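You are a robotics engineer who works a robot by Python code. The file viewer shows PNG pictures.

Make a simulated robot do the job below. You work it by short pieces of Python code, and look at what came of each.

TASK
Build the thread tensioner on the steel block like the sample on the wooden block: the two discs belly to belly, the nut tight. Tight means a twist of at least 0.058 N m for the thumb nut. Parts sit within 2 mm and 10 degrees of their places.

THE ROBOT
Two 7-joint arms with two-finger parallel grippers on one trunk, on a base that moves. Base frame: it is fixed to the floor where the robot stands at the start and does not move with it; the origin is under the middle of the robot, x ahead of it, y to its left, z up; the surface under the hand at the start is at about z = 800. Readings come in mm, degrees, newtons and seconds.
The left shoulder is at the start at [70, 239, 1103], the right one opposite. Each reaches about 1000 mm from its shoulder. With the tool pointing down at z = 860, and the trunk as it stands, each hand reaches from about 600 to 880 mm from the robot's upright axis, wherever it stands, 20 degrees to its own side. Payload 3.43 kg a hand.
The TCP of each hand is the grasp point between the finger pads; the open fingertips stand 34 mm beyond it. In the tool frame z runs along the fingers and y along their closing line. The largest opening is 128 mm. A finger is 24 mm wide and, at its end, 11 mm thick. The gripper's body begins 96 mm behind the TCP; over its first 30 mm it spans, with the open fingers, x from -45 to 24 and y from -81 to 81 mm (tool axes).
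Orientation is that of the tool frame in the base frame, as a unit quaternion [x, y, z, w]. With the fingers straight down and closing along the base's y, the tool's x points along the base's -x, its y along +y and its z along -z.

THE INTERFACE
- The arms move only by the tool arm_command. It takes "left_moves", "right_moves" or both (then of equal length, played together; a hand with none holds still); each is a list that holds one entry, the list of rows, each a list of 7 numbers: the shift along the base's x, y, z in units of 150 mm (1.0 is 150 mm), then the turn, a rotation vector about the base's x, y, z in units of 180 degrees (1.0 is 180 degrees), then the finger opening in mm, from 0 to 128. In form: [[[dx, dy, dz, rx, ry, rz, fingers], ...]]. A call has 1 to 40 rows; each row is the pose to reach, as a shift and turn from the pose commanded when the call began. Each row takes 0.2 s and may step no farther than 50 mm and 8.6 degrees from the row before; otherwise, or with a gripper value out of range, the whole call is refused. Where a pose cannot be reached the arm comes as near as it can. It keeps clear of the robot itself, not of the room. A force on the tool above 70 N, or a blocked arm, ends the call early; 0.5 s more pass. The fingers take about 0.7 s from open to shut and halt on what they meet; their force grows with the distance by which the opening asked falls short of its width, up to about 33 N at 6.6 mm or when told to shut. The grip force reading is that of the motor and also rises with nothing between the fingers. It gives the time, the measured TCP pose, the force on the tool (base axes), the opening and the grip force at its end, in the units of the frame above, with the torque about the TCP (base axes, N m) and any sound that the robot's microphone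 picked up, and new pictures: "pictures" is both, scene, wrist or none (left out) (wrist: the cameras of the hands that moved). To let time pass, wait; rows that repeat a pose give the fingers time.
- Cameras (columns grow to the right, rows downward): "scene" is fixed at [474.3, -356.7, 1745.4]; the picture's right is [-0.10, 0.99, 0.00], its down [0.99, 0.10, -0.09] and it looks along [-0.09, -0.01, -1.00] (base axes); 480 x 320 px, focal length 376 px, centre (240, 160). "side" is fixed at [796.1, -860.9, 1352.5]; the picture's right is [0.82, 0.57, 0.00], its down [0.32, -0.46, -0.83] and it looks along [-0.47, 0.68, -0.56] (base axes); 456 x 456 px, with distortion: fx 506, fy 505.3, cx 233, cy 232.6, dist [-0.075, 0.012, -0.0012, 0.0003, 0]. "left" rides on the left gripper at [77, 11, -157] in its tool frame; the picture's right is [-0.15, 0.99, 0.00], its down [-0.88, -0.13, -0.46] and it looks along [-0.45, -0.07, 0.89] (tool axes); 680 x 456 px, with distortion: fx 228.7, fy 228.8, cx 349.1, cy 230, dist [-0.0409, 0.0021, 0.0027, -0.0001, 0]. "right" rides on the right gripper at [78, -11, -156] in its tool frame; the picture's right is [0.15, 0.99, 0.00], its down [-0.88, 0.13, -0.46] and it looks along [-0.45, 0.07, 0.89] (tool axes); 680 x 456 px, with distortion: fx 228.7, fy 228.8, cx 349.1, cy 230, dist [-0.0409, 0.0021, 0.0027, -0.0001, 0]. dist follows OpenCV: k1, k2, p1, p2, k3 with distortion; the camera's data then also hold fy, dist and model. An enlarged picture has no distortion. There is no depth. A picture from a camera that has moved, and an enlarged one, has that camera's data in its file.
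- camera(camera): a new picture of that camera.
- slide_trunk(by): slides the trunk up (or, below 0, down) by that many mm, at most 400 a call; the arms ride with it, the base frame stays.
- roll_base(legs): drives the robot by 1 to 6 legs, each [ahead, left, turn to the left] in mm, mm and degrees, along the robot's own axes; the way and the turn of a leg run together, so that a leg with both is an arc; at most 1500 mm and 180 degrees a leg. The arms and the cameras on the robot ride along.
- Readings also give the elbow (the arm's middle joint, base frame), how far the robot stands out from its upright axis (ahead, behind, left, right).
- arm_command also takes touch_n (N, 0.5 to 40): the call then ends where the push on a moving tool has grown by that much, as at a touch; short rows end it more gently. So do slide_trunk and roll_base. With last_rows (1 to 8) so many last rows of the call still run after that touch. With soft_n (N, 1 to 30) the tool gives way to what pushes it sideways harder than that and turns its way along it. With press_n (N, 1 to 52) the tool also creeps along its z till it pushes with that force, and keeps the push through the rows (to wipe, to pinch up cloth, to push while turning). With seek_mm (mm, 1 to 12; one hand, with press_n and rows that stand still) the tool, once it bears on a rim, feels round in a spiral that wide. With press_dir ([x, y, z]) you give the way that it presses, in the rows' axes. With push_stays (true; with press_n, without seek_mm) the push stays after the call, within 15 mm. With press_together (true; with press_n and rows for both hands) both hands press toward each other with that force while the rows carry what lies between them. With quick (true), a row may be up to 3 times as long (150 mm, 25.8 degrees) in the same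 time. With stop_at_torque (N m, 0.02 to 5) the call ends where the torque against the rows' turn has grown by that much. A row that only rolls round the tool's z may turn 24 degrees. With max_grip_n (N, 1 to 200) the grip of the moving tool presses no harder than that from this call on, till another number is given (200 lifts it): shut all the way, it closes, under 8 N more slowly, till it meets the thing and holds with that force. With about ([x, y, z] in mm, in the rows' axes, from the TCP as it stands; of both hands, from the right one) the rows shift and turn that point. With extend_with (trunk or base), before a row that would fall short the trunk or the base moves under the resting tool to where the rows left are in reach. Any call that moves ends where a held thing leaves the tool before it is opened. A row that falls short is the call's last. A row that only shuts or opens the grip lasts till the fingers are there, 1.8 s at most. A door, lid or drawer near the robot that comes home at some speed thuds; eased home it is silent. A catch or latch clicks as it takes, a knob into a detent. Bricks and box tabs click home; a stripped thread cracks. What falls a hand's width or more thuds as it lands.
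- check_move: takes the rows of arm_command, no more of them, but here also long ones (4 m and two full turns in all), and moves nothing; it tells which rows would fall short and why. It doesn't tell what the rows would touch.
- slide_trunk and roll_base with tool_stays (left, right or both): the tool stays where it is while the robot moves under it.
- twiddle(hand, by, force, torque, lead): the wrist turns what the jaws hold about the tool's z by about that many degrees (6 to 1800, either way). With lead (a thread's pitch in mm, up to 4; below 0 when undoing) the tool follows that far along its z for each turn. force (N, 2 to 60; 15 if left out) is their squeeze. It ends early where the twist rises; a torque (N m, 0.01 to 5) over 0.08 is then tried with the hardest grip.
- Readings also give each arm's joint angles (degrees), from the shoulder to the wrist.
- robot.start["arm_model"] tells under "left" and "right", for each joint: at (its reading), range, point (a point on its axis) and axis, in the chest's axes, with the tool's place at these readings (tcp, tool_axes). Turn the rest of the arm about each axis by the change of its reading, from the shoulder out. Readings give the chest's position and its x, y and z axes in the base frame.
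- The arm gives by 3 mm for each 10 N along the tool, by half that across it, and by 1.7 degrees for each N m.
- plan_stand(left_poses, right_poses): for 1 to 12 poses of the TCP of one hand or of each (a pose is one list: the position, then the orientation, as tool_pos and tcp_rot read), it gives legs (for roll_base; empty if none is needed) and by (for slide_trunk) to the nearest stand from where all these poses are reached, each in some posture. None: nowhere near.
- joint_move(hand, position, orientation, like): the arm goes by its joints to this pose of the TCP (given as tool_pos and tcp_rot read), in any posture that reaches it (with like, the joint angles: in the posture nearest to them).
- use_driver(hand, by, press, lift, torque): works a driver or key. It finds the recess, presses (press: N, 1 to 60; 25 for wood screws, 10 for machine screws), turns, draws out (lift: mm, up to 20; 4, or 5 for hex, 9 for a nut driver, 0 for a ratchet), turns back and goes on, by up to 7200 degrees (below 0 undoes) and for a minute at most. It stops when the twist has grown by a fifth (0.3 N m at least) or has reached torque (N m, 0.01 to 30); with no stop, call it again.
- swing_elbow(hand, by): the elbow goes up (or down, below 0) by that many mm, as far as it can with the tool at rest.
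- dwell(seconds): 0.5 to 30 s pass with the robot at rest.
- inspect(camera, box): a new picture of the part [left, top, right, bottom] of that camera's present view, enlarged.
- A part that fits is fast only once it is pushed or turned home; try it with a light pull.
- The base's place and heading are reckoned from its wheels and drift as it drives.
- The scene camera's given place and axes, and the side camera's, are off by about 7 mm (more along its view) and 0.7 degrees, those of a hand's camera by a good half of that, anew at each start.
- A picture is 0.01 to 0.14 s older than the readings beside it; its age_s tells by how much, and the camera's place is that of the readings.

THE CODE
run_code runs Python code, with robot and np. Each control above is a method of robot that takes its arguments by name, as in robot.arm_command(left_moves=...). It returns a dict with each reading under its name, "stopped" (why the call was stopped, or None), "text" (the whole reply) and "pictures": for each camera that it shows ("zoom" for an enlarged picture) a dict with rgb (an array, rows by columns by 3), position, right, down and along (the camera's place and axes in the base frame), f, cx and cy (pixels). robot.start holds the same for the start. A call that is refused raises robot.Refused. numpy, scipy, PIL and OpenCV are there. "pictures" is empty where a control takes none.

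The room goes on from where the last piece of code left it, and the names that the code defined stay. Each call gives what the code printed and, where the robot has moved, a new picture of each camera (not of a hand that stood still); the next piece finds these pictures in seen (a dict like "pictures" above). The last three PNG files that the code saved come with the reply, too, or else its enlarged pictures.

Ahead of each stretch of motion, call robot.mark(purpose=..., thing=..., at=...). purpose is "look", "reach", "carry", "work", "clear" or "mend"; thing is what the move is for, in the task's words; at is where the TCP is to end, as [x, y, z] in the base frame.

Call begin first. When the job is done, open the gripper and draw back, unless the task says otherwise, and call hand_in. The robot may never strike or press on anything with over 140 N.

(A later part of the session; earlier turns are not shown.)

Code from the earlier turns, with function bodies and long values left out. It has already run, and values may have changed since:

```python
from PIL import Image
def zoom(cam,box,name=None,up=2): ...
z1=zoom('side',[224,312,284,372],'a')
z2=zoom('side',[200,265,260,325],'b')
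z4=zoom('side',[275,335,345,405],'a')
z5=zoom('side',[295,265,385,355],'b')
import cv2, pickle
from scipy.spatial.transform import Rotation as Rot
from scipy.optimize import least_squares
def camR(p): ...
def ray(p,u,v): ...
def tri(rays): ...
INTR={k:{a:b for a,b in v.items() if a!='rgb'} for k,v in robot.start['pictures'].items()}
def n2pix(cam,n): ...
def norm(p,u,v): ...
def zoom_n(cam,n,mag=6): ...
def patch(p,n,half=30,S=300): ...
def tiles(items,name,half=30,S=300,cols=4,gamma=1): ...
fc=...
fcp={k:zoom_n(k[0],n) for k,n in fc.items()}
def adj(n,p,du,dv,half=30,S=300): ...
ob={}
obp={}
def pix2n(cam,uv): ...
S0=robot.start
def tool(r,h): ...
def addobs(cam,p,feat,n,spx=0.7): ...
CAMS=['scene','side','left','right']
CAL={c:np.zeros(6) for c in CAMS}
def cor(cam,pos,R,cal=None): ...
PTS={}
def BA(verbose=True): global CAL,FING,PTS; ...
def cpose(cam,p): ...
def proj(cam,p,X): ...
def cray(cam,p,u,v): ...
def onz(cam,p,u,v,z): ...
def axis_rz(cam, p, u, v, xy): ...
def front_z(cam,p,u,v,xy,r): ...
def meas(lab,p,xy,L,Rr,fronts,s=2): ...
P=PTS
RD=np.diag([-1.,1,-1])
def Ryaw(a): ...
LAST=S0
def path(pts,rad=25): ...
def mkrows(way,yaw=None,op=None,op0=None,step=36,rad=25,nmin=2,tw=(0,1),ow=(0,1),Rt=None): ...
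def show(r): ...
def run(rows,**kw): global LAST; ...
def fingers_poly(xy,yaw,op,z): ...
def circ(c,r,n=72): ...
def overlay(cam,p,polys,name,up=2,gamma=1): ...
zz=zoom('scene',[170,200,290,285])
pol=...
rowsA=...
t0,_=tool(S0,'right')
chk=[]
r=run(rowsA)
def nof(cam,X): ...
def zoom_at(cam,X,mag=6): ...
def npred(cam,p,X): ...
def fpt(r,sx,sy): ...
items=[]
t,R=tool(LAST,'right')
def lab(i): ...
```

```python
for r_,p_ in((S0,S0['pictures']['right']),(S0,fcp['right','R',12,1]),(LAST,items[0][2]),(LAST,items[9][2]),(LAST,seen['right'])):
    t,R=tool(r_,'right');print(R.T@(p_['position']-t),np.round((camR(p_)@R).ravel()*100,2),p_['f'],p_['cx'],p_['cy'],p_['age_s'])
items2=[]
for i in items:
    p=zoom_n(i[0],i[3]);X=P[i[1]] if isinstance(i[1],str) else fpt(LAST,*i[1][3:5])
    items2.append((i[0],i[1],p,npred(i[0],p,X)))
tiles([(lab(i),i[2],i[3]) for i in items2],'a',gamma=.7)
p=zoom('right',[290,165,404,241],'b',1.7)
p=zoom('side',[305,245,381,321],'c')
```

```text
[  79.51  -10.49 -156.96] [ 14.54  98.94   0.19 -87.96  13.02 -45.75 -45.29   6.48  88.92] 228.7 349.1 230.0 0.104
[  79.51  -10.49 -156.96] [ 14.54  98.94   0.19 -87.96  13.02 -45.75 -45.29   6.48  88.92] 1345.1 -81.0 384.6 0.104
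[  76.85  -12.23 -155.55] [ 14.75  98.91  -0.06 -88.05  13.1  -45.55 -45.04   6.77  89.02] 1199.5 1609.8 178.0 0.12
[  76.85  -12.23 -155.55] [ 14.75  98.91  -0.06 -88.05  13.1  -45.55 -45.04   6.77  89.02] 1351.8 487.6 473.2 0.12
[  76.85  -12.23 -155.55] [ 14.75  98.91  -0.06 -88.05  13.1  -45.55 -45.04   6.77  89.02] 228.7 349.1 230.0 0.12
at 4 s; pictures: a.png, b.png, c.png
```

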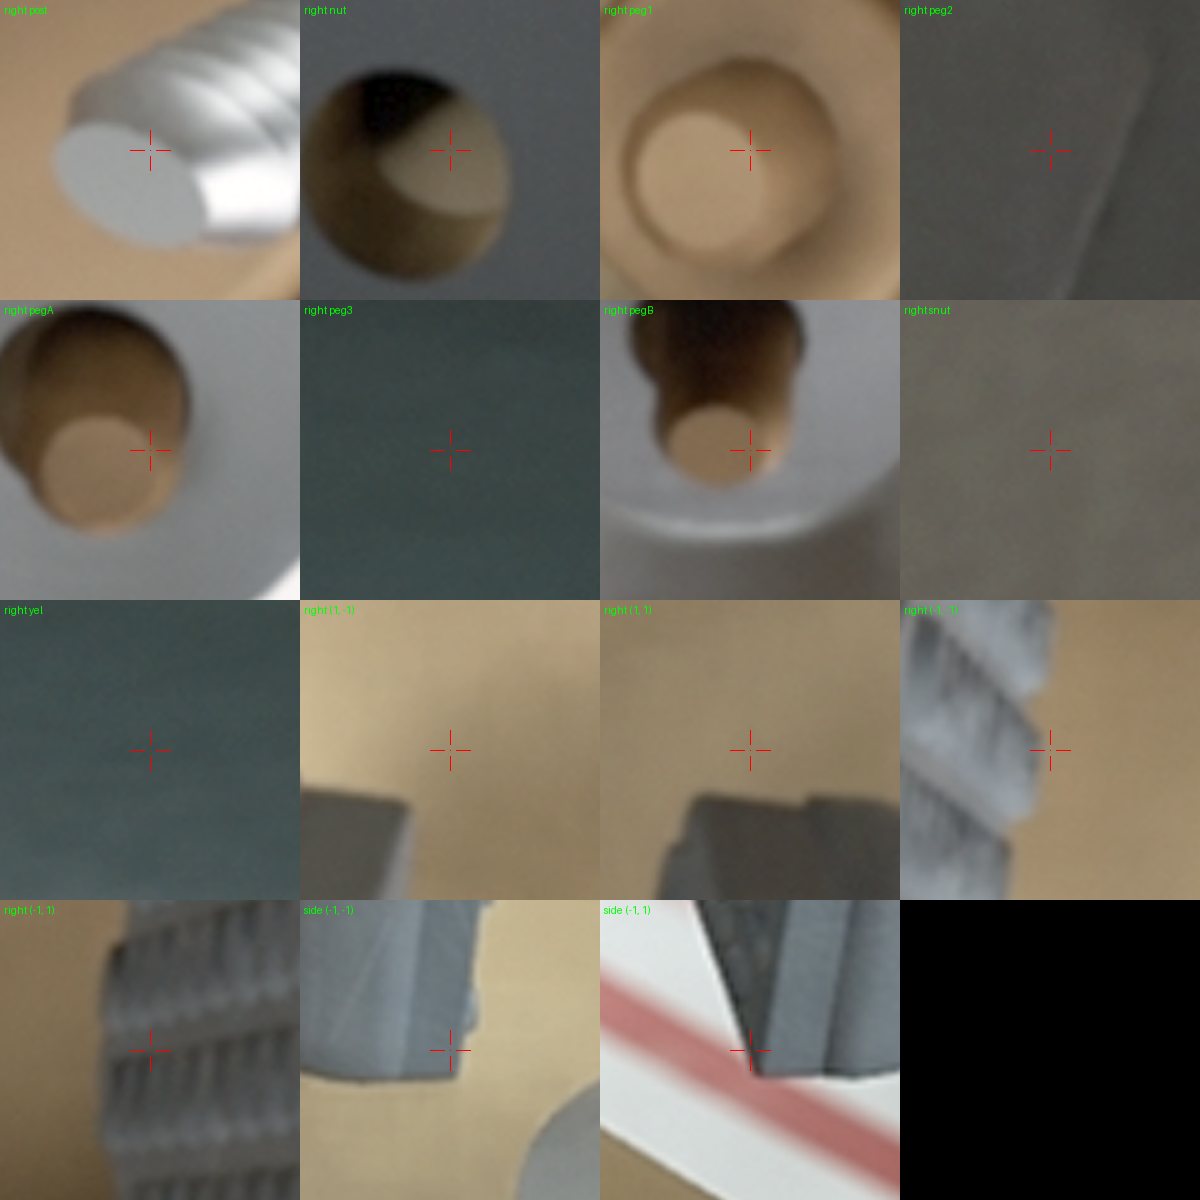

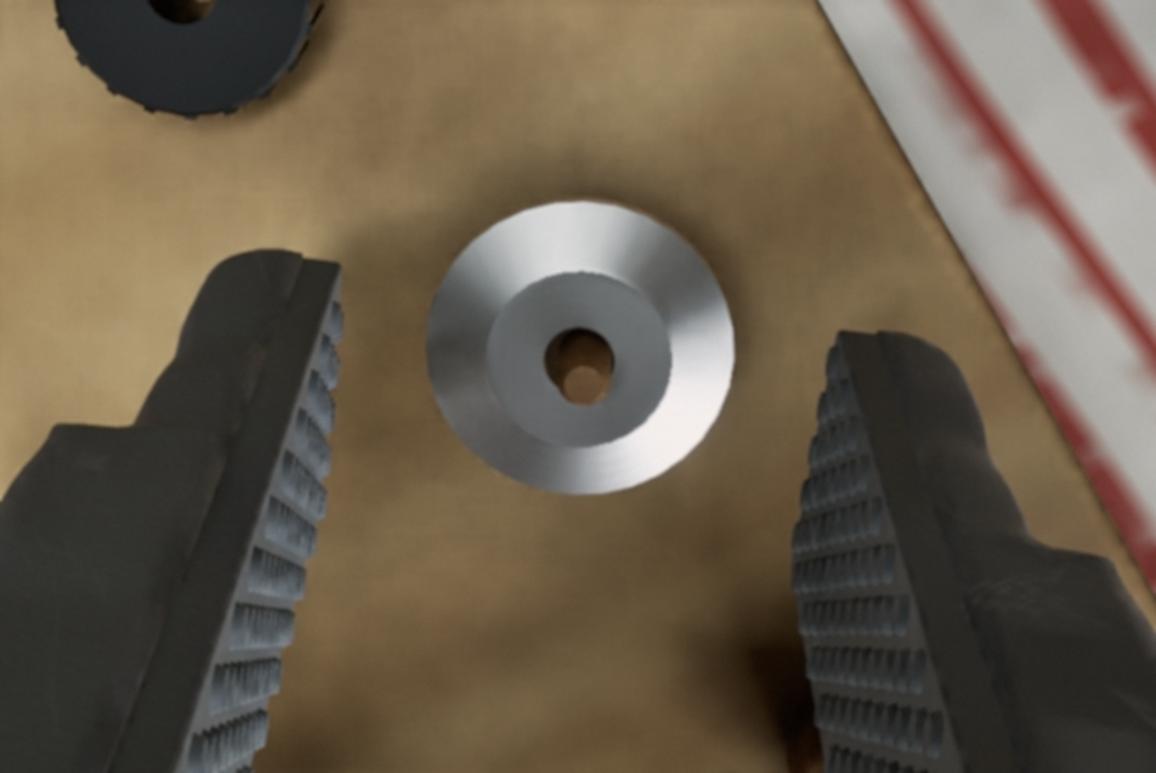

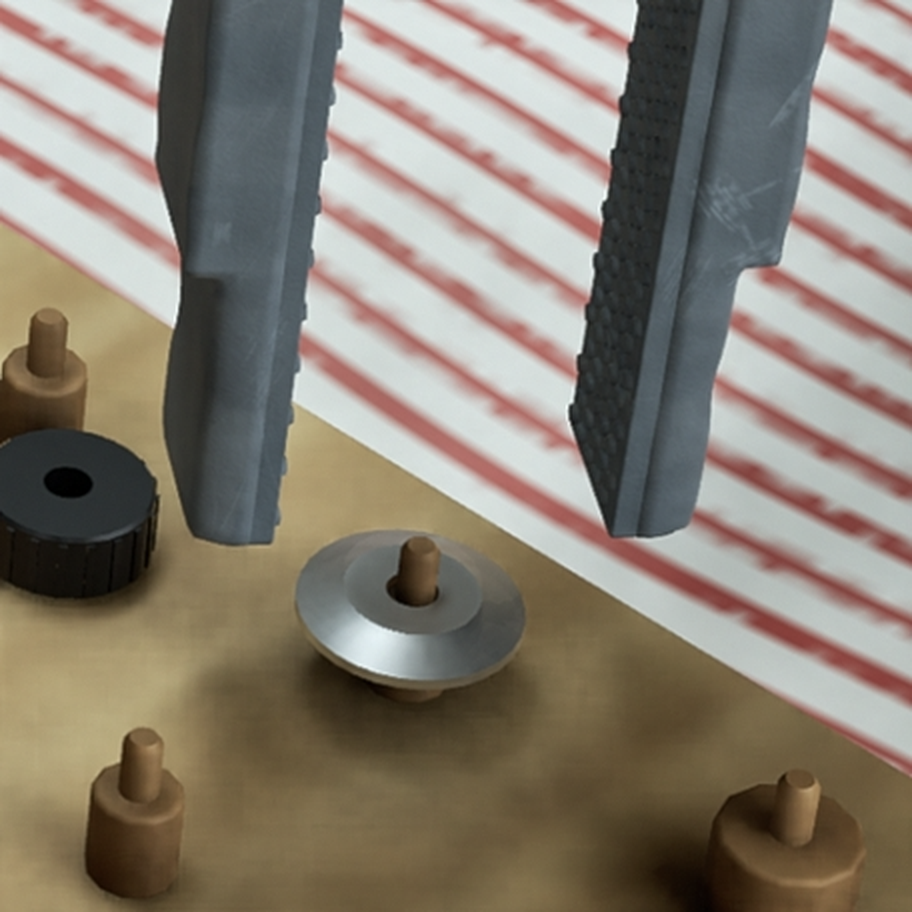

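```python
def ortho(M):
    U,S,Vt=np.linalg.svd(np.array(M,float));return U@Vt
NOM={'right':(np.array([78,-11,-156.]),ortho([[.147,.989,0],[-.880,.131,-.456],[-.451,.067,.890]])),
     'left':(np.array([77,11,-157.]),ortho([[-.147,.989,0],[-.880,-.131,-.456],[-.451,-.067,.890]]))}
for c in('scene','side'): NOM[c]=(np.array(INTR[c]['position'],float),camR(INTR[c]))
ST={}
def station(name,r,h,p):
    t,R=tool(r,h);Rc=camR(p).T@NOM[h][1];tc=np.array(p['position'])-Rc@NOM[h][0]
    ST[name]=dict(h=h,t=t,R=R,tc=tc,Rc=Rc,d=np.zeros(6),op=r[h+'_opening']);return name
station('R0',S0,'right',S0['pictures']['right']);station('L0',S0,'left',S0['pictures']['left']);station('R1',LAST,'right',seen['right'])
O2=[]
def add(cam,st,feat,n,s): O2.append(dict(cam=cam,st=st,feat=feat,n=np.array(n),s=s))
for (c,k),n in ob.items(): add(c,{'left':'L0','right':'R0'}.get(c),k,n,(2 if k in('spring','tab') else 0.4)/obp[c,k]['f'])
for (c,h,x,s),n in fc.items(): add(c,{'left':'L0','right':'R0'}.get(c),(h+'0',int(np.sign(x)),s),n,(4 if (c!='side' and x<0) else 1)/fcp[c,h,x,s]['f'])
for j,d,s in((0,(-19,35),.6),(1,(-43,24),.6),(2,(-47,30),.6),(4,(-50,22),.6),(6,(-34,-4),.6),(9,(-35,53),.8),(10,(-57,43),.8),(13,(9,28),.6),(14,(7,27),.6)):
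    i=items2[j];add(i[0],'R1' if i[0]=='right' else None,i[1] if isinstance(i[1],str) else ('R1',)+tuple(i[1][3:5]),adj(i[3],i[2],*d),s/i[2]['f'])
def stpose(s,d=None):
    S=ST[s];d=S['d'] if d is None else d
    return S['t']+d[:3],Rot.from_rotvec(d[3:]).as_matrix()@S['R']
def campose(cam,st,cal=None,ds=None):
    pos,R=cor(cam,*NOM[cam],cal)
    if cam in('scene','side'): return pos,R
    t,Rt=stpose(st,None if ds is None else ds.get(st));return t+Rt@pos,R@Rt.T
def fcorner(st,sx,sy,fg=None,d=None):
    fg=FING if fg is None else fg;t,R=stpose(st,d)
    return t+R@np.array([sx*(12+fg[0]),sy*(ST[st]['op']/2+fg[1]),34+fg[2]])
def stprior(s,d):
    S=ST[s];t,R=stpose(s,d)
    return list(d[:3]/.8)+list(d[3:]/np.radians(.15))+list((t-S['tc'])/.8)+list(Rot.from_matrix(R@S['Rc'].T).as_rotvec()/np.radians(.15))
def BA2(verbose=True):
    global CAL,FING
    names=sorted({o['feat'] for o in O2 if isinstance(o['feat'],str)})
    sts=sorted({o['st'] for o in O2 if o['st']}|{o['feat'][0] for o in O2 if not isinstance(o['feat'],str)});n0=27+3*len(names)
    def unpack(x): return {c:x[6*i:6*i+6] for i,c in enumerate(CAMS)},x[24:27],{k:x[27+3*i:30+3*i] for i,k in enumerate(names)},{s:x[n0+6*i:n0+6*i+6] for i,s in enumerate(sts)}
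    def res(x):
        cal,fg,pts,ds=unpack(x);r=[];cp={}
        for o in O2:
            f=o['feat'];X=pts[f] if isinstance(f,str) else fcorner(*f,fg,ds[f[0]])
            key=(o['cam'],o['st'])
            if key not in cp: cp[key]=campose(*key,cal,ds)
            pos,R=cp[key];q=R@(X-pos);r+=list((q[:2]/q[2]-o['n'])/o['s'])
        for c in CAMS:
            s=1 if c in('scene','side') else .6
            r+=list(cal[c][:3]/(np.array([6,6,10])*s))+list(cal[c][3:]/(np.radians(.6)*s))
        r+=list((fg-[0,.6,0])/0.4)
        for s in sts: r+=stprior(s,ds[s])
        zs_=np.array([pts[k][2] for k in names if k.startswith('peg')]);r+=list((zs_-zs_.mean())/.15)
        return np.array(r)
    x0=np.concatenate([CAL[c] for c in CAMS]+[FING]+[PTS[k] for k in names]+[ST[s]['d'] for s in sts])
    sol=least_squares(res,x0,x_scale='jac',loss='soft_l1',f_scale=2)
    CAL,FING,pts,ds=unpack(sol.x);PTS.update(pts)
    for s in sts: ST[s]['d']=ds[s]
    if verbose:
        for c in CAMS: print(c,CAL[c][:3],np.degrees(CAL[c][3:]))
        print('fing',FING)
        for k in names: print(k,PTS[k])
        for s in sts: print(s,'true-read',ds[s][:3],np.degrees(ds[s][3:]),'true-camread',stpose(s)[0]-ST[s]['tc'],Rot.from_matrix(stpose(s)[1]@ST[s]['Rc'].T).as_rotvec(degrees=True))
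        r=res(sol.x)[:2*len(O2)].reshape(-1,2);print('rms',np.sqrt((r**2).mean()))
        for o,e in zip(O2,r):
            if np.abs(e).max()>1.8: print(o['cam'],o['st'],o['feat'],e)
BA2();P=PTS
print(stpose('R1')[0]-stpose('R0')[0],np.array(rowsA[-1][:3])*150)
```

```text
scene [ 3.25  0.05 13.52] [-0.72  0.15 -0.45]
side [ 1.72 -3.43  0.66] [-0.09  0.62 -0.4 ]
left [ 1.39 -0.48  5.42] [-0.33 -0.13  0.05]
right [ 2.1   5.07 -1.03] [-0.04  0.15 -0.41]
fing [-0.27  0.79 -0.  ]
dial [ 617.8  -461.72  819.22]
nut [ 534.72 -272.81  823.82]
peg1 [ 521.86 -255.81  835.82]
peg2 [ 571.62 -324.92  835.75]
peg3 [ 617.66 -388.03  835.57]
peg4 [ 643.35 -286.19  835.88]
pegA [ 585.03 -271.62  835.82]
pegB [ 629.83 -339.6   835.78]
post [ 464.97 -400.62  893.21]
sheet [ 679.98 -395.95  799.72]
sheet2 [ 626.01 -650.89  800.15]
snut [ 550.94 -469.29  899.38]
spring [ 579.64 -407.15  829.76]
tab [ 148.18 -979.61  798.54]
ycl [409.86  97.12 808.16]
ycl2 [475.26 391.12 807.26]
yel [ 619.74 -417.34  819.85]
L0 true-read [-0.19 -0.08  0.59] [-0.11  0.18  0.03] true-camread [-0.13 -1.03  0.09] [-0.   -0.08 -0.02]
R0 true-read [-0.71  0.52  0.32] [-0.21 -0.   -0.04] true-camread [ 0.49  0.4  -0.77] [-0.11  0.1   0.06]
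R1 true-read [ 0.12 -0.78 -0.37] [ 0.03 -0.07  0.04] true-camread [0.4  0.72 0.12] [-0.02 -0.07  0.02]
rms 0.4170051351810641
[ 268.83  189.89 -263.99] [ 269.58  190.73 -264.3 ]
at 4 s; pictures: none, as the robot has not moved
```

```python
from scipy.ndimage import map_coordinates,gaussian_filter
CUR='R1'
def cpose(cam,p): return campose(cam,{'right':p.get('st',CUR),'left':'L0'}.get(cam))
def nof(cam,X):
    pos,R=cpose(cam,{});q=R@(np.array(X)-pos);return q[:2]/q[2]
def zoom_at(cam,X,mag=6):
    p=zoom_n(cam,nof(cam,X),mag);p['st']=CUR;return p
def circ(c,r,n=72,a0=0,a1=360,tilt=(0,0)):
    a=np.radians(np.linspace(a0,a1,n+1));X=np.c_[r*np.cos(a),r*np.sin(a),np.zeros(n+1)]
    return np.array(c)+Rot.from_rotvec([tilt[0],tilt[1],0],degrees=True).apply(X)
def edges(cam,p,c,r,w=6,a0=0,a1=360,n=72,tilt=(0,0),thr=5):
    uv=proj(cam,p,circ(c,r,n,a0,a1,tilt));tg=np.gradient(uv,axis=0);nn=np.c_[tg[:,1],-tg[:,0]];nn/=np.linalg.norm(nn,axis=1)[:,None]
    im=gaussian_filter(p['rgb'].astype(float),(.6,.6,0));ts=np.arange(-w,w+.01,.2);out=[]
    for q,m in zip(uv,nn):
        xy=q+ts[:,None]*m-.5
        v=np.array([map_coordinates(im[...,k],[xy[:,1],xy[:,0]],order=1) for k in range(3)])
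        g=np.linalg.norm(gaussian_filter(v,(0,2.5),order=(0,1)),axis=0)/.2;j=g.argmax()
        if 3<j<len(ts)-4 and g[j]>thr: out.append(q+ts[j]*m)
    return np.array(out)
def fitc(cam,p,c,r,free_r=True,arcs=((0,360),),**kw):
    c=np.array(c,float)
    for w in(kw.pop('w',7),3.5):
        E=np.vstack([edges(cam,p,c,r,w,a,b,int((b-a)/4),**kw) for a,b in arcs]);X=np.array([onz(cam,p,u,v,c[2]) for u,v in E])
        s=least_squares(lambda x:np.r_[np.linalg.norm(X[:,:2]-x[:2],axis=1)-(x[2] if free_r else r),0 if free_r else x[2]-r],[c[0],c[1],r],loss='cauchy',f_scale=.1)
        c[:2]=s.x[:2];r=s.x[2]
    print('fit',cam,c,'r %.2f n %d med %.3f'%(r,len(E),np.median(np.abs(s.fun))));return c
pr=zoom_at('right',P['pegA']);ps=zoom_at('side',P['pegA'])
cA=fitc('right',pr,np.r_[P['pegA'][:2],825.2],15)
fitc('right',pr,np.r_[P['pegA'][:2],828.2],9);fitc('side',ps,np.r_[cA[:2],828.2],9,w=4)
def tipc(st=None):
    t,R=stpose(st or CUR);return t+R@[0,0,34]
print(tipc(),Rot.from_matrix(stpose(CUR)[1]@RD.T).as_euler('zyx',degrees=True))
```

```text
fit right [ 585.11 -272.38  825.2 ] r 15.12 n 91 med 0.022
fit right [ 584.93 -272.31  828.2 ] r 8.98 n 77 med 0.022
fit side [ 584.8  -271.87  828.2 ] r 9.00 n 77 med 0.035
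[ 584.14 -271.85  846.63] [-53.86   0.13  -0.12]
at 4 s; pictures: 143_zoom.png, 144_zoom.png
```

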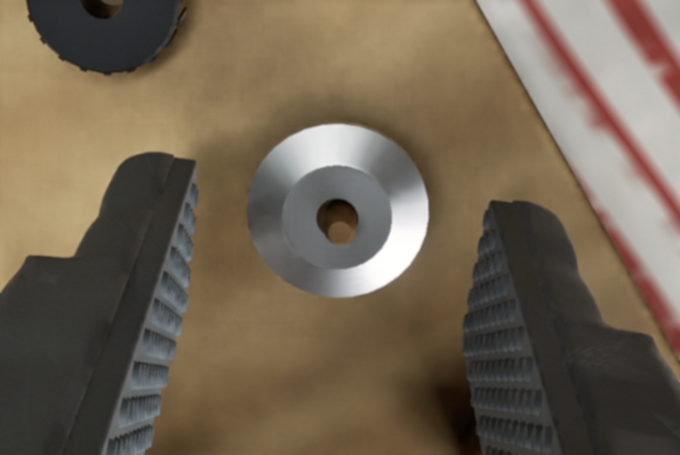

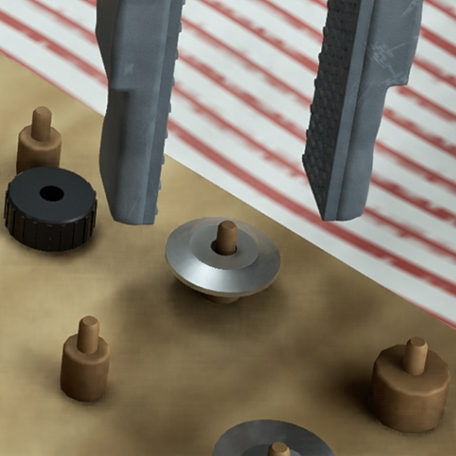

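```python
def mkrows(way,yaw=None,op=None,op0=None,step=36,rad=25,nmin=2,tw=(0,1),ow=(0,1),Rt=None):
    t0,R0=stpose(CUR);pl=path([t0]+list(way),rad)
    s=np.r_[0,np.cumsum(np.linalg.norm(np.diff(pl,axis=0),axis=1))]
    if Rt is None and yaw is not None: Rt=Ryaw(yaw)
    rv=np.zeros(3) if Rt is None else Rot.from_matrix(Rt@R0.T).as_rotvec(degrees=True)
    if op0 is None: op0=op
    for N in range(nmin,41):
        u=np.arange(0,N+1)/N;e=0.75*(3*u*u-2*u**3)+0.25*u
        X=np.c_[[np.interp(e*s[-1],s,pl[:,i]) for i in range(3)]].T
        w=np.clip((u-tw[0])/(tw[1]-tw[0]),0,1);g=np.clip((u-ow[0])/(ow[1]-ow[0]),0,1)
        if np.linalg.norm(np.diff(X,axis=0),axis=1).max()<=step and np.diff(w).max()*np.linalg.norm(rv)<=8.2: break
    return [[float(v) for v in np.r_[(X[i]-t0)/150,rv*w[i]/180,op0+(op-op0)*g[i]]] for i in range(1,N+1)]
def newst(r,pred=None):
    global CUR,LAST
    LAST=r;p=robot.camera(camera='right')['pictures']['right']
    CUR=station('R%d'%len(ST),r,'right',p);S=ST[CUR]
    ts=[S['t'],S['tc']];Rs=[S['R'],S['Rc']]
    if pred is not None and np.linalg.norm(pred[0]-(S['t']+S['tc'])/2)<2.5: ts.append(pred[0]);Rs.append(pred[1])
    S['d']=np.r_[np.mean(ts,axis=0)-S['t'],(Rot.from_matrix(np.array(Rs)).mean()*Rot.from_matrix(S['R']).inv()).as_rotvec()]
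    show(r);print('  ',CUR,'camread',S['tc'],'pred',None if pred is None else pred[0],'tip',tipc())
def run(rows,**kw):
    t0,R0=stpose(CUR);e=np.array(rows[-1])
    r=robot.arm_command(right_moves=[rows],**kw)
    newst(r,None if (r['stopped'] or 'press_n' in kw or 'soft_n' in kw) else (t0+e[:3]*150,Rot.from_rotvec(e[3:6]*np.pi).as_matrix()@R0));return r
def mark(pu,th,at): robot.mark(purpose=pu,thing=th,at=[float(v) for v in at])
def look(X=None,cams=('side','right','left'),mag=6):
    X=tipc() if X is None else X;out={}
    for c,nm in zip(cams,'abc'):
        out[c]=zoom_at(c,X,mag);overlay(c,out[c],[],nm,2 if c=='side' else 1.6)
    return out
g=[585.0,-272.0,819.7+34]
rows=mkrows([g],None,39,42,step=10)
rows.append(rows[-1][:6]+[0])
run(rows,max_grip_n=10)
L=look(cams=('side','right'))
```

```text
t 6.3 pos [ 586.2 -270.1  854.7] yaw/tilt [-53.85   0.2    0.1 ] F [0.6, 0.4, 0.4] T [0.0, 0.03, -0.01] op 29.5 g 8.0 stop None {"right joints allow a turn about the tool's z of": [240.0, -100.0]}
   R3 camread [ 584.4  -271.96  853.88] pred [ 585.  -272.   853.7] tip [ 585.11 -271.34  820.09]
at 6 s; pictures: scene, right, side, a.png, b.png
```

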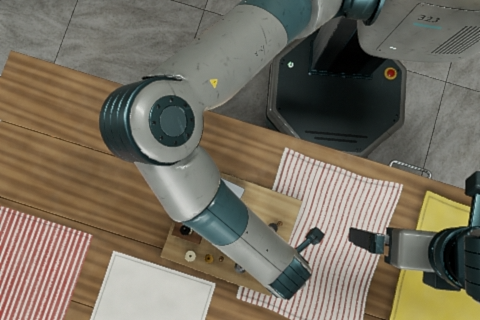

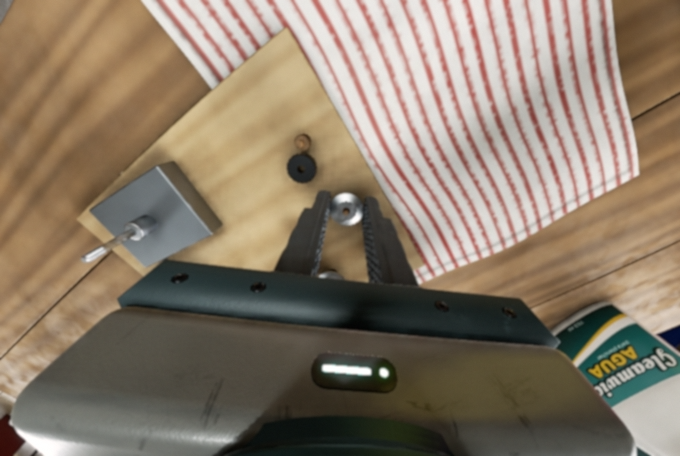

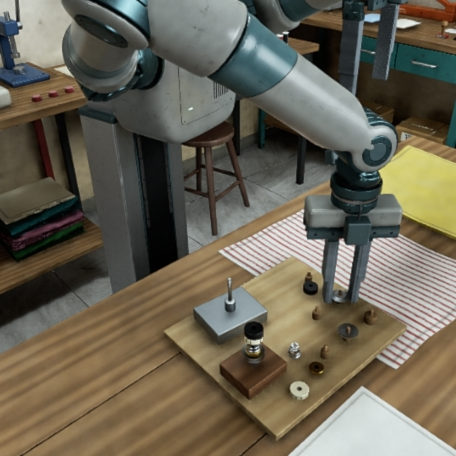

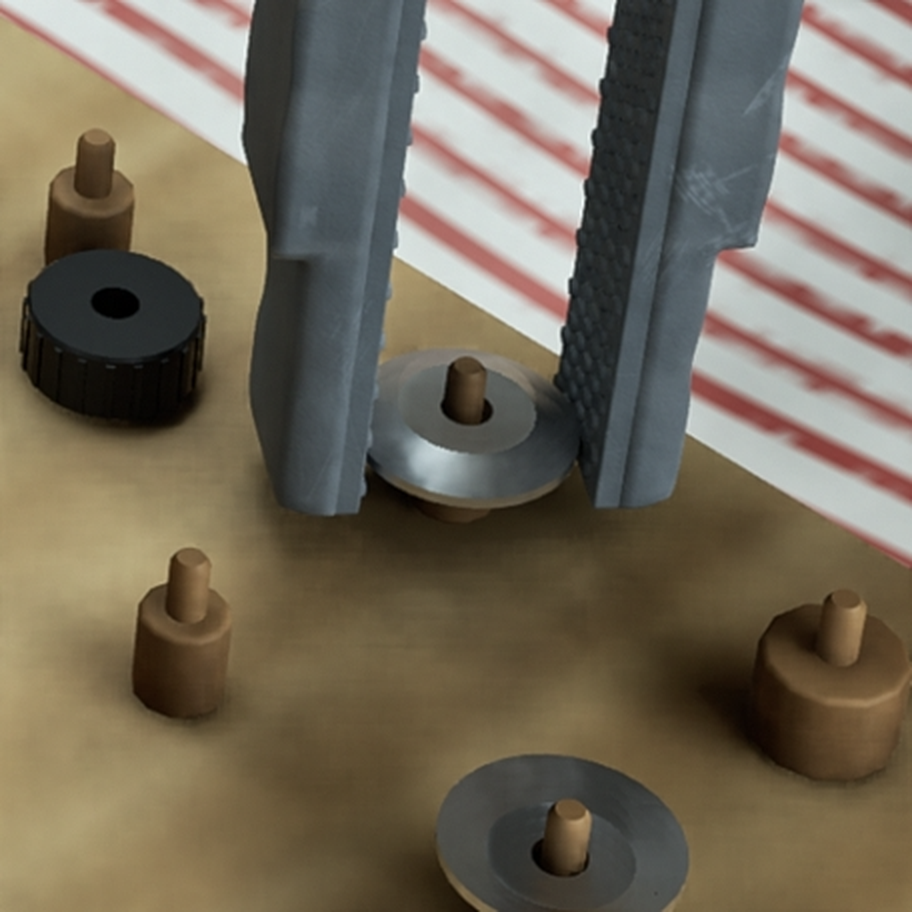

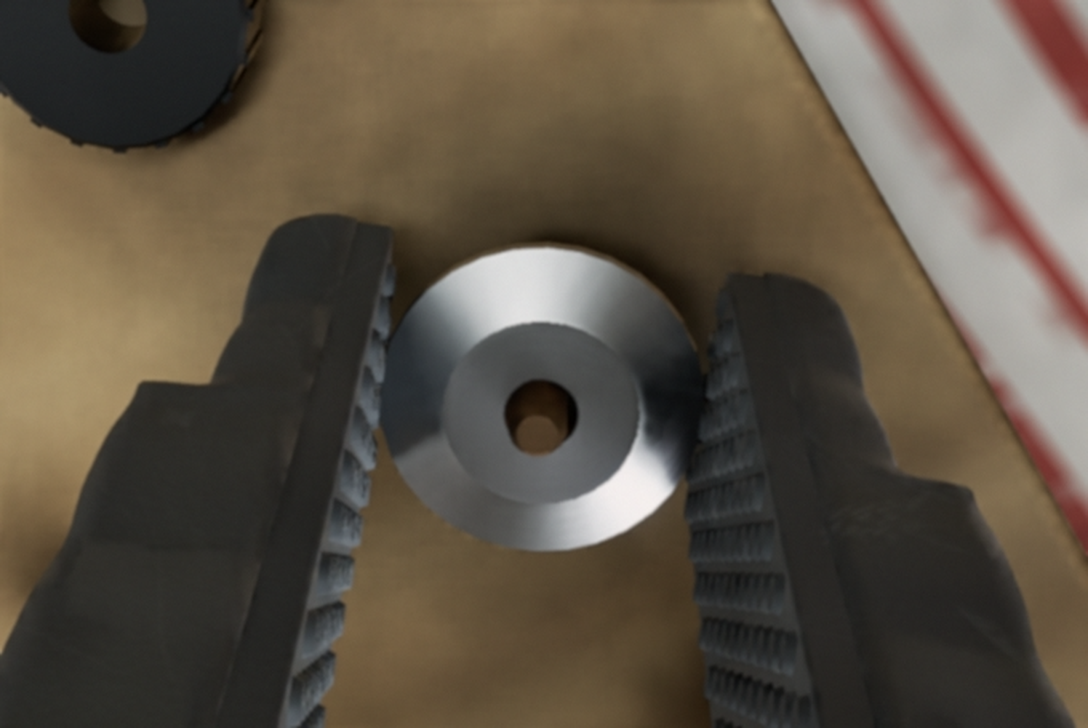

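```python
t0=stpose(CUR)[0];px,py,pz=P['post']
mark('carry','lower disc',[px,py,879.5])
rows=mkrows([t0+[0,0,34],[px+22,py+24,942],[px,py,942],[px,py,925]],-54,0,step=24,rad=17)
run(rows)
L=look(P['post']+[0,0,3])
```

```text
t 9.8 pos [ 464.5 -400.2  925. ] yaw/tilt [-54.36  -0.15  -0.21] F [-0.6, 0.3, -0.7] T [-0.02, 0.02, -0.03] op 29.5 g 8.0 stop None {"right joints allow a turn about the tool's z of": [270.0, -90.0]}
   R4 camread [ 462.87 -400.8   923.75] pred [ 464.97 -400.62  925.  ] tip [ 464.17 -400.6   890.58]
at 10 s; pictures: scene, right, side, a.png, b.png, c.png
```

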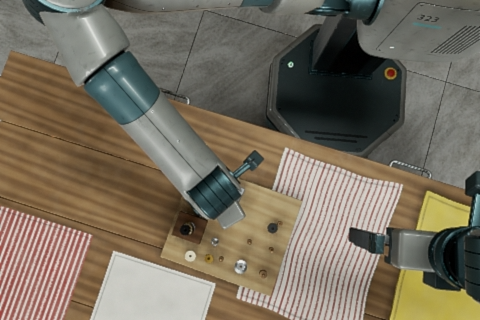

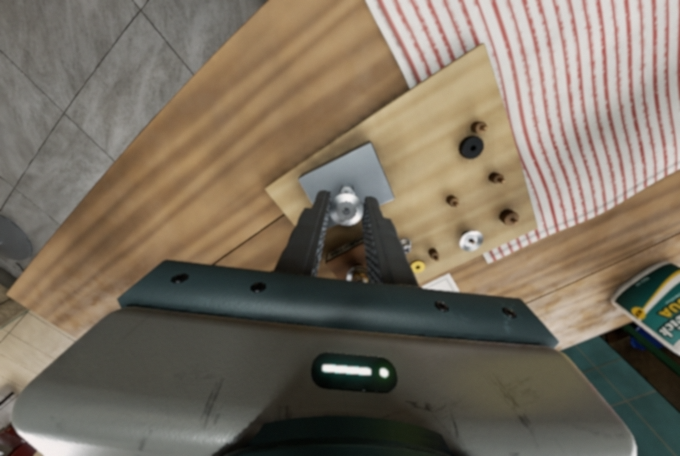

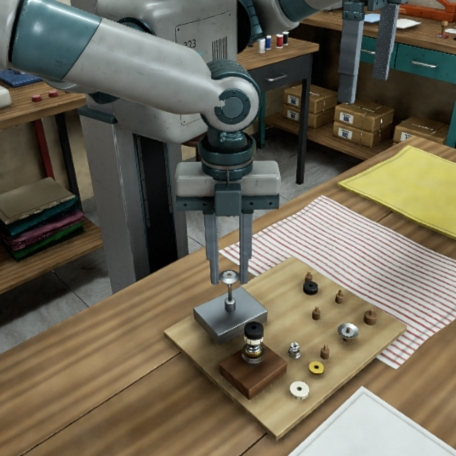

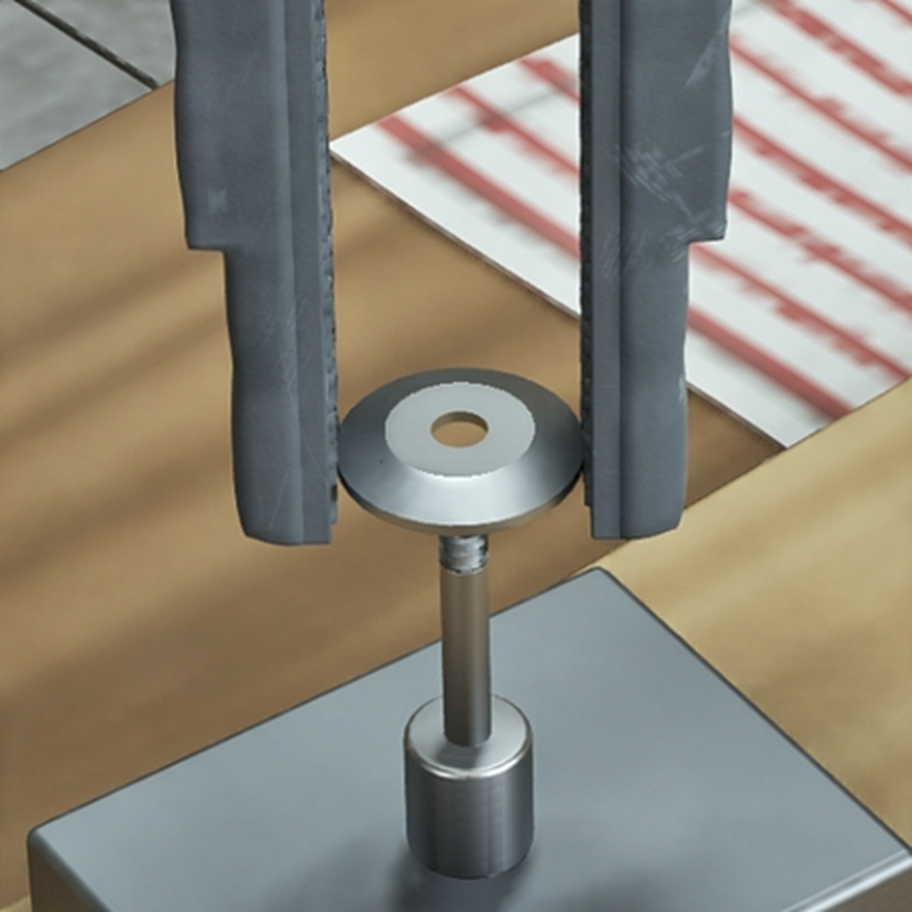

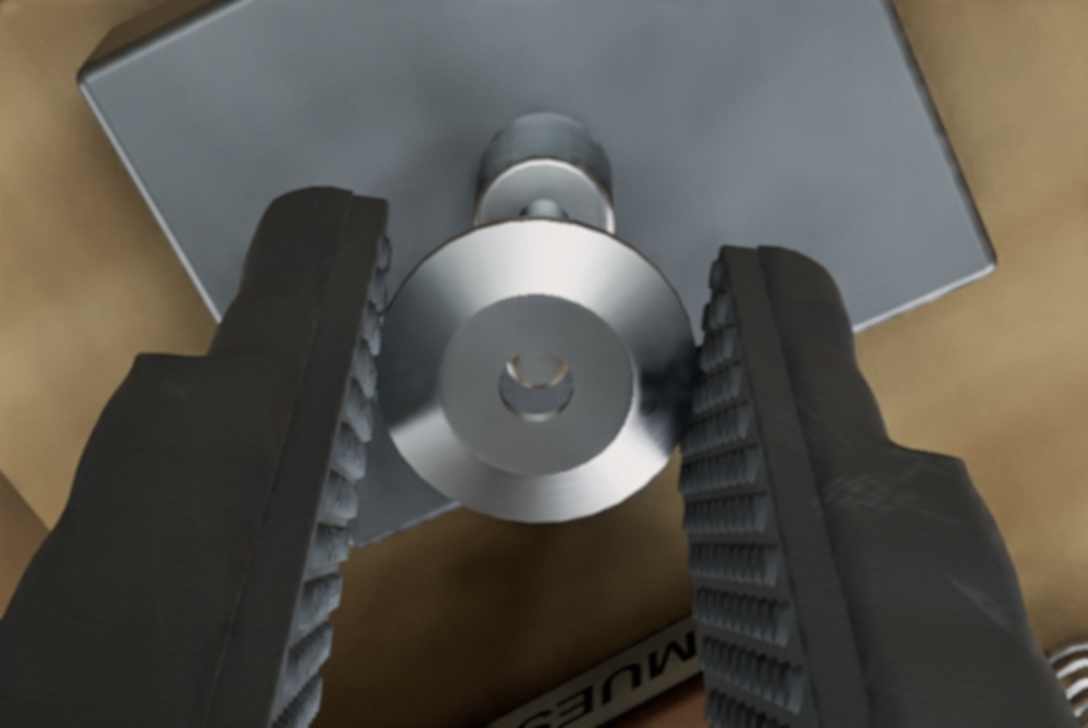

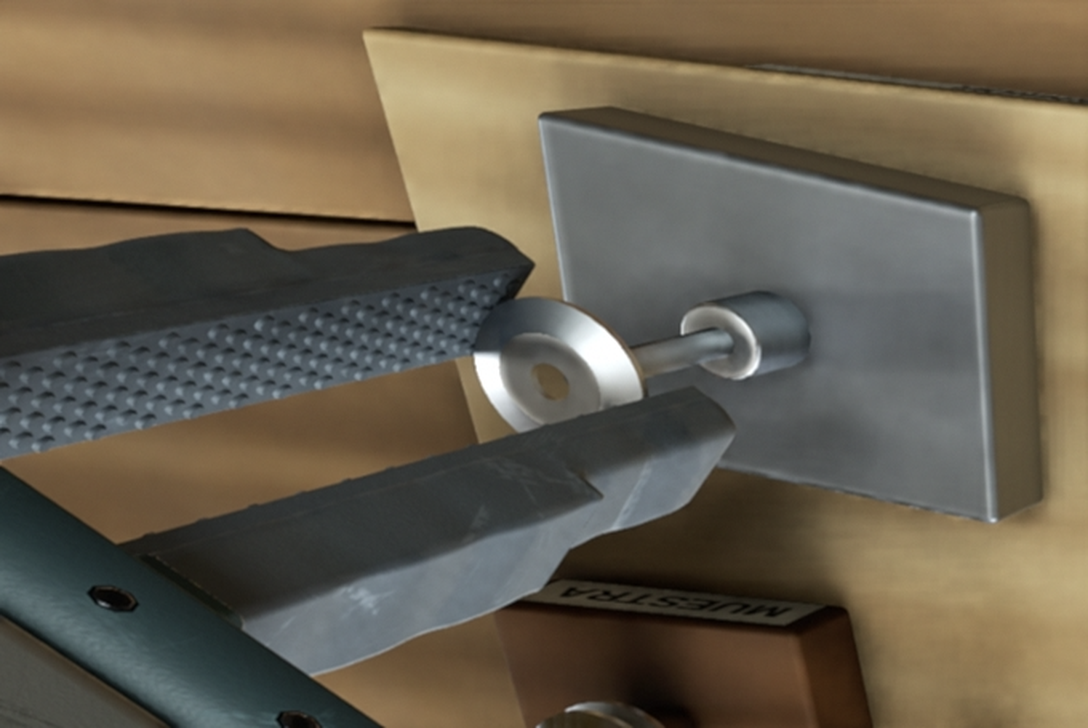

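```python
def gather(feats,fing=(('side',-1,-1),('side',-1,1)),name='a'):
    it=[]
    for k in feats:
        p=zoom_at('right',P[k]);it.append(['right',k,p,nof('right',P[k])])
    for cam,sx,sy in fing:
        X=fcorner(CUR,sx,sy);it.append([cam,(CUR,sx,sy),zoom_at(cam,X),nof(cam,X)])
    if name: tiles([(str(i[:2]),i[2],i[3]) for i in it],name,gamma=.7)
    return it
it=gather(['nut','peg1','peg2','peg3','peg4','pegA','pegB','yel','post'],(('side',-1,-1),('side',-1,1),('right',1,-1),('right',1,1)))
```

```text
at 10 s; pictures: a.png
```

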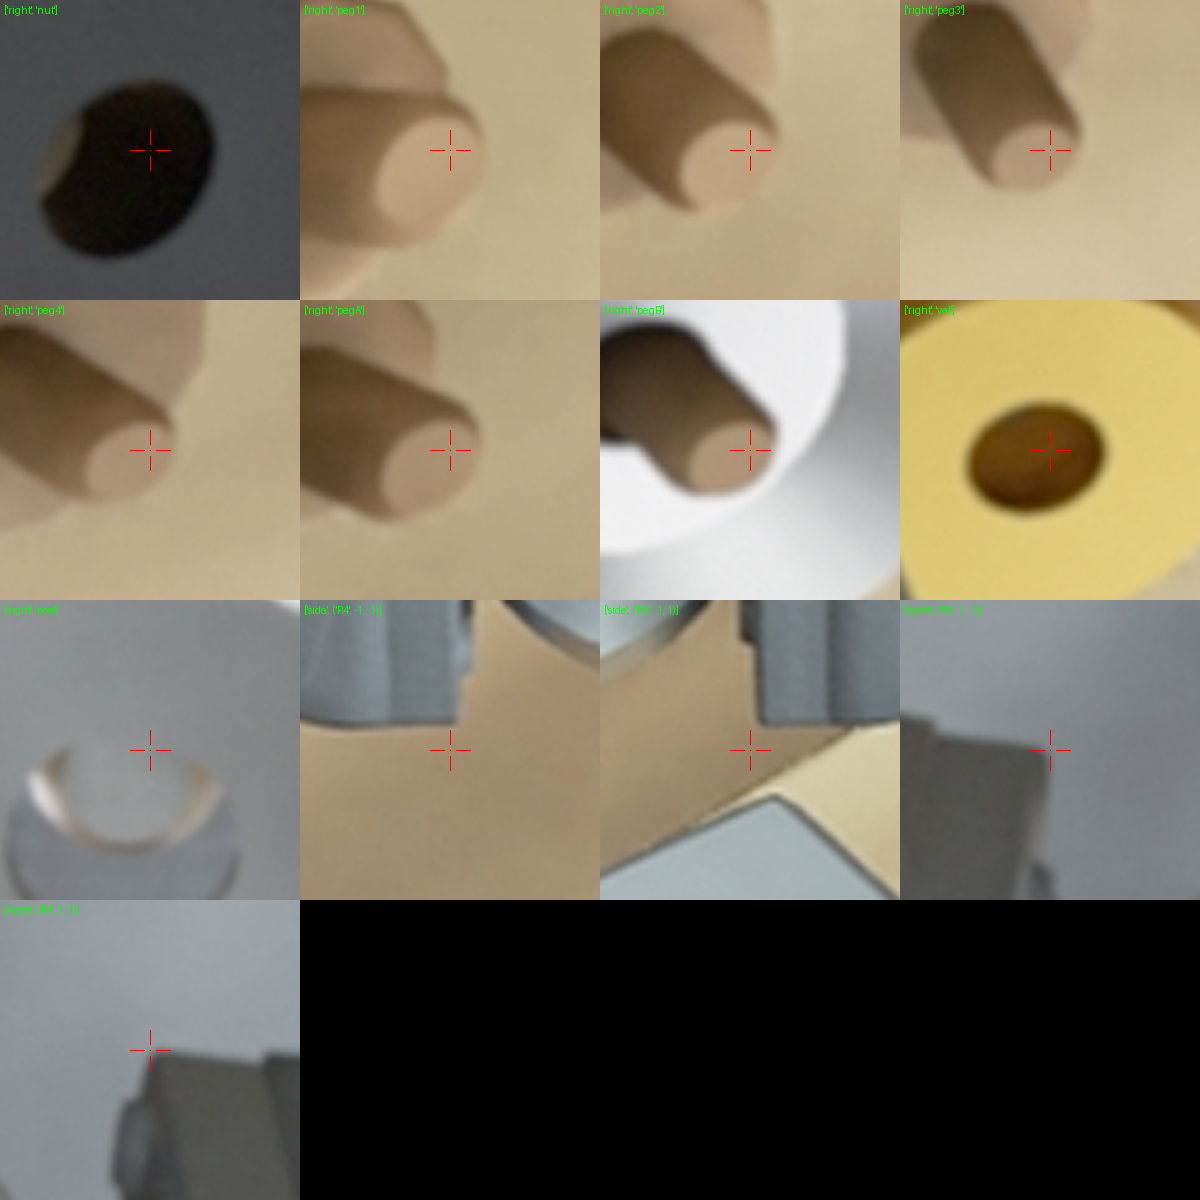

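```python
TPL={}
def commit(it,ds,ss=None,tpl=False):
    for j,(i,d) in enumerate(zip(it,ds)):
        if d is None: continue
        n=adj(i[3],i[2],*d);add(i[0],CUR if i[0]=='right' else None,i[1],n,(ss[j] if ss else .6)/i[2]['f'])
        if tpl: TPL[i[0],i[1] if isinstance(i[1],str) else i[1][1:]]=(i[2],n)
commit(it,[(-23,20),(-22,22),(-23,15),(-15,7),(-20,13),(-21,18),(-17,8),(-14,8),(-24,32),(6,-26),(11,-25),(-1,-3),(2,0)],[.5]*8+[.9,.5,.5,.6,.6],True)
BA2()
def tri2(c,r,arcs_s=((0,360),),arcs_r=((0,360),),w=5):
    ps=zoom_at('side',c);pr=zoom_at('right',c)
    a=fitc('side',ps,c,r,arcs=arcs_s,w=w);b=fitc('right',pr,c,r,arcs=arcs_r,w=w)
    rs=[]
    for cam,X in(('side',a),('right',b)):
        o=cpose(cam,{})[0];rs.append((o,(X-o)/np.linalg.norm(X-o)))
    X,e=tri(rs);t,R=stpose(CUR);print('tri',X,e,'in tool',R.T@(X-t),'to post',P['post']-X);return X,ps,pr
X0=tri([cray('side',L['side'],459/2,429/2),cray('right',L['right'],536/1.6,386/1.6)]);print(X0)
X,ps,pr=tri2(X0[0],9)
for cam,p,nm in(('side',ps,'a'),('right',pr,'b')):
    overlay(cam,p,[circ(X,3.35),circ(X,9),circ(X-[0,0,3],15),circ(P['post'],2),circ(np.r_[P['post'][:2],852.2],7.4)],nm,2)
print(tipc())
```

```text
scene [ 3.01 -0.37 12.84] [-0.69  0.16 -0.45]
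side [ 1.34 -3.37 -0.35] [-0.07  0.61 -0.39]
left [ 1.42 -0.52  5.21] [-0.31 -0.12  0.05]
right [ 2.19  4.92 -1.23] [ 0.02  0.17 -0.39]
fing [-0.26  0.86 -0.  ]
dial [ 618.03 -462.29  818.98]
nut [ 534.86 -273.16  823.49]
peg1 [ 521.99 -256.09  835.55]
peg2 [ 571.77 -325.33  835.46]
peg3 [ 617.88 -388.48  835.31]
peg4 [ 643.62 -286.57  835.66]
pegA [ 585.23 -271.95  835.56]
pegB [ 630.06 -339.96  835.51]
post [ 464.99 -401.11  892.99]
sheet [ 680.29 -396.45  799.47]
sheet2 [ 626.23 -651.65  799.98]
snut [ 551.05 -469.84  899.21]
spring [ 579.83 -407.65  829.51]
tab [ 147.87 -980.73  798.14]
ycl [409.89  97.19 807.72]
ycl2 [475.38 391.46 806.81]
yel [ 619.97 -417.89  819.63]
L0 true-read [-0.19 -0.14  0.55] [-0.11  0.17  0.03] true-camread [-0.12 -1.09  0.05] [-0.01 -0.09 -0.02]
R0 true-read [-0.95  0.04  0.29] [-0.19  0.03 -0.05] true-camread [ 0.24 -0.09 -0.81] [-0.1   0.14  0.05]
R1 true-read [ 0.28 -1.07 -0.66] [ 0.04 -0.07  0.03] true-camread [ 0.57  0.43 -0.17] [-0.01 -0.06  0.01]
R4 true-read [-0.75  0.56 -0.21] [-0.02  0.01 -0.01] true-camread [0.88 1.16 1.04] [-0.1  -0.01  0.06]
rms 0.4355416370956587
(array([ 464.46, -400.78,  899.46]), [np.float64(0.026276452363323512), np.float64(0.026276452363237036)])
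fit side [ 464.61 -400.84  899.46] r 9.00 n 90 med 0.034
fit right [ 464.49 -400.78  899.46] r 8.98 n 85 med 0.016
tri [ 464.53 -400.79  899.39] [np.float64(0.02812559567221285), np.float64(0.028125595672010124)] in tool [-1.27 -0.02 25.41] to post [ 0.46 -0.32 -6.4 ]
[ 463.83 -399.77  890.79]
at 10 s; pictures: a.png, b.png
```

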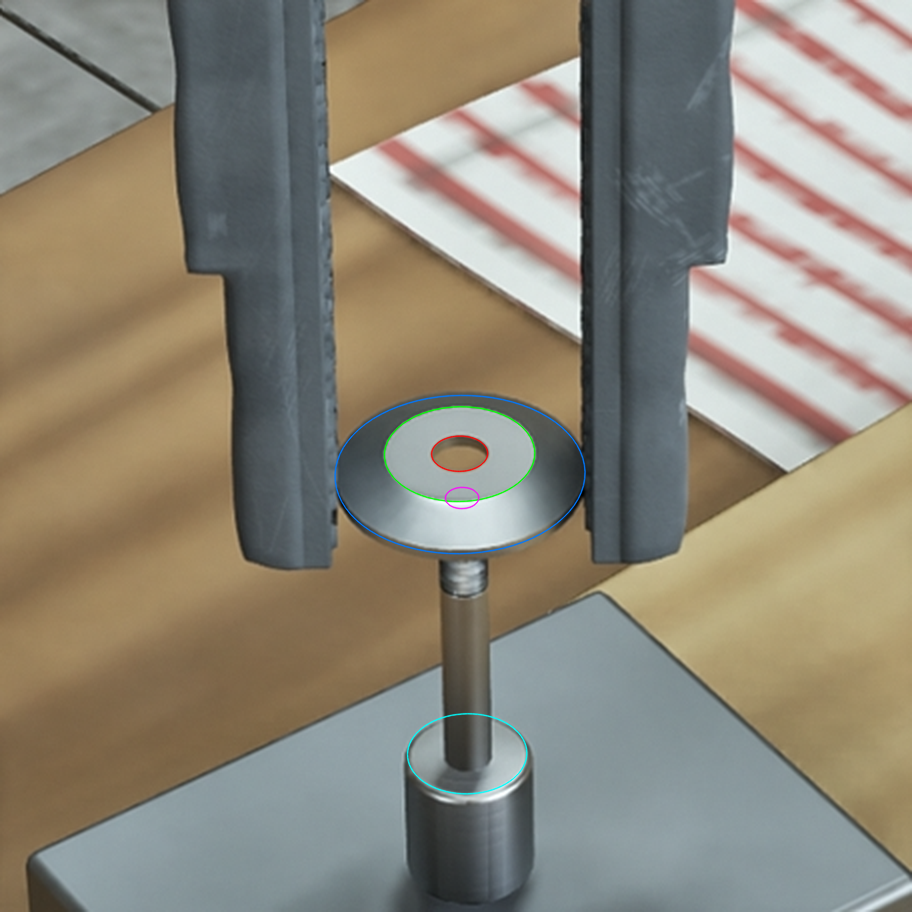

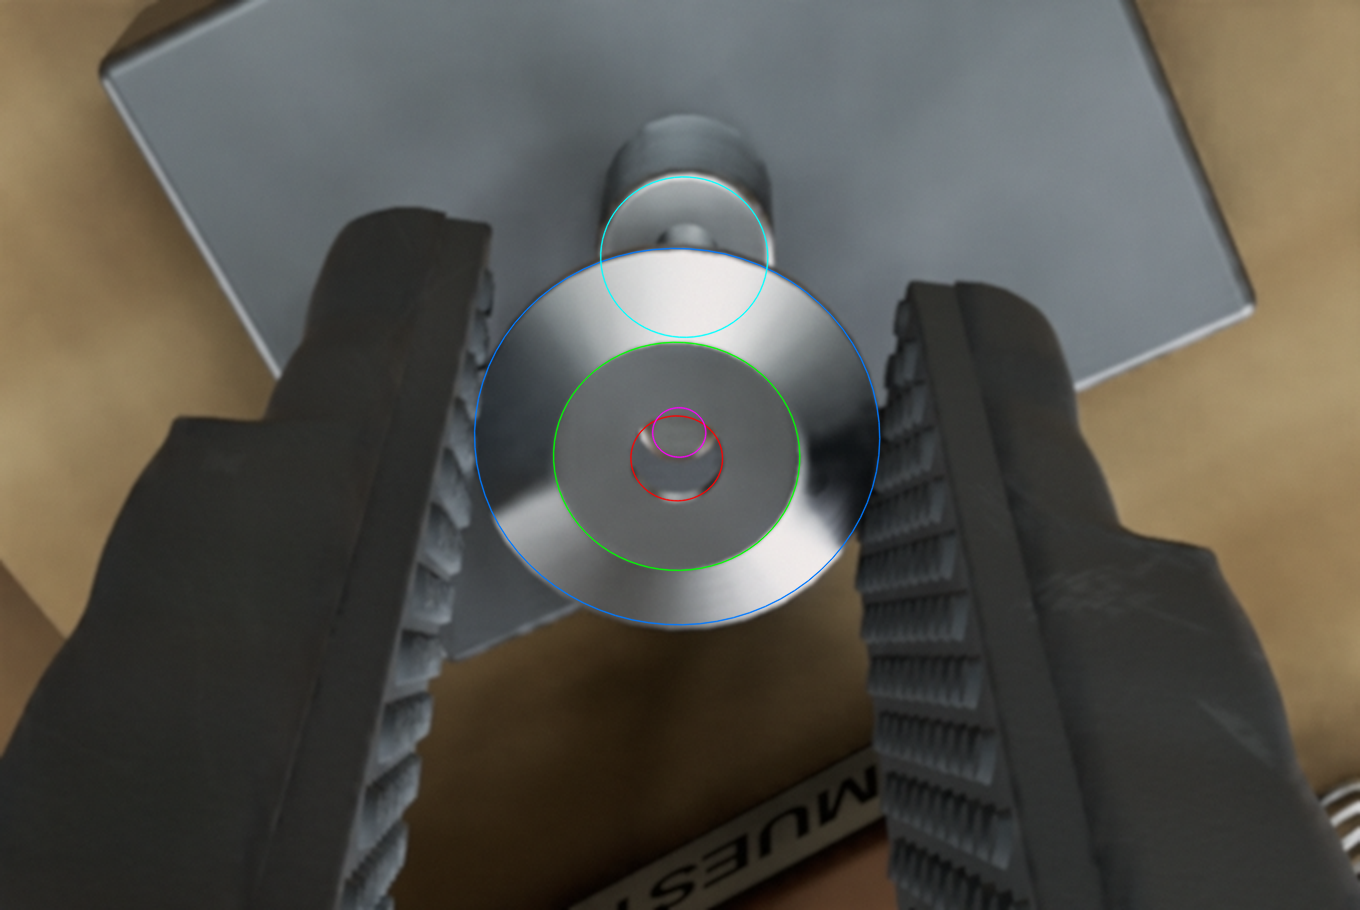

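```python
def lower(dxy,dz,touch=4,first=(1.5,3.5,6,9)):
    zs=[z for z in first if z<dz-1]
    n=max(1,int(np.ceil((dz-1.5-zs[-1])/4.8)));zs+=list(np.linspace(zs[-1],dz-1.5,n+1)[1:])+[dz]
    rows=[[float(dxy[0]/150),float(dxy[1]/150),float(-z/150),0,0,0,0] for z in zs]
    return run(rows,touch_n=touch)
r=lower((P['post']-X)[:2],X[2]-853.7)
L=look(np.r_[P['post'][:2],860],('side','right'))
```

```text
t 12.0 pos [ 464.4 -401.   906.3] yaw/tilt [-54.36  -0.05  -0.15] F [0.2, 2.0, -1.1] T [0.04, 0.04, 0.0] op 29.5 g 7.9 stop stopped in row 9 (right hand): the force on the tool changed by as much as was asked; the commanded pose now lies on the row's line, as far along as the tool got {"right joints allow a turn about the tool's z of": [270.0, -90.0], 'stopped in row 9 (right hand)': "the force on the tool changed by as much as was asked; the commanded pose now lies on the row's line, as far along as the tool got"}
   R5 camread [ 463.05 -400.88  906.77] pred None tip [ 463.77 -401.01  872.53]
at 12 s; pictures: scene, right, side, a.png, b.png
```

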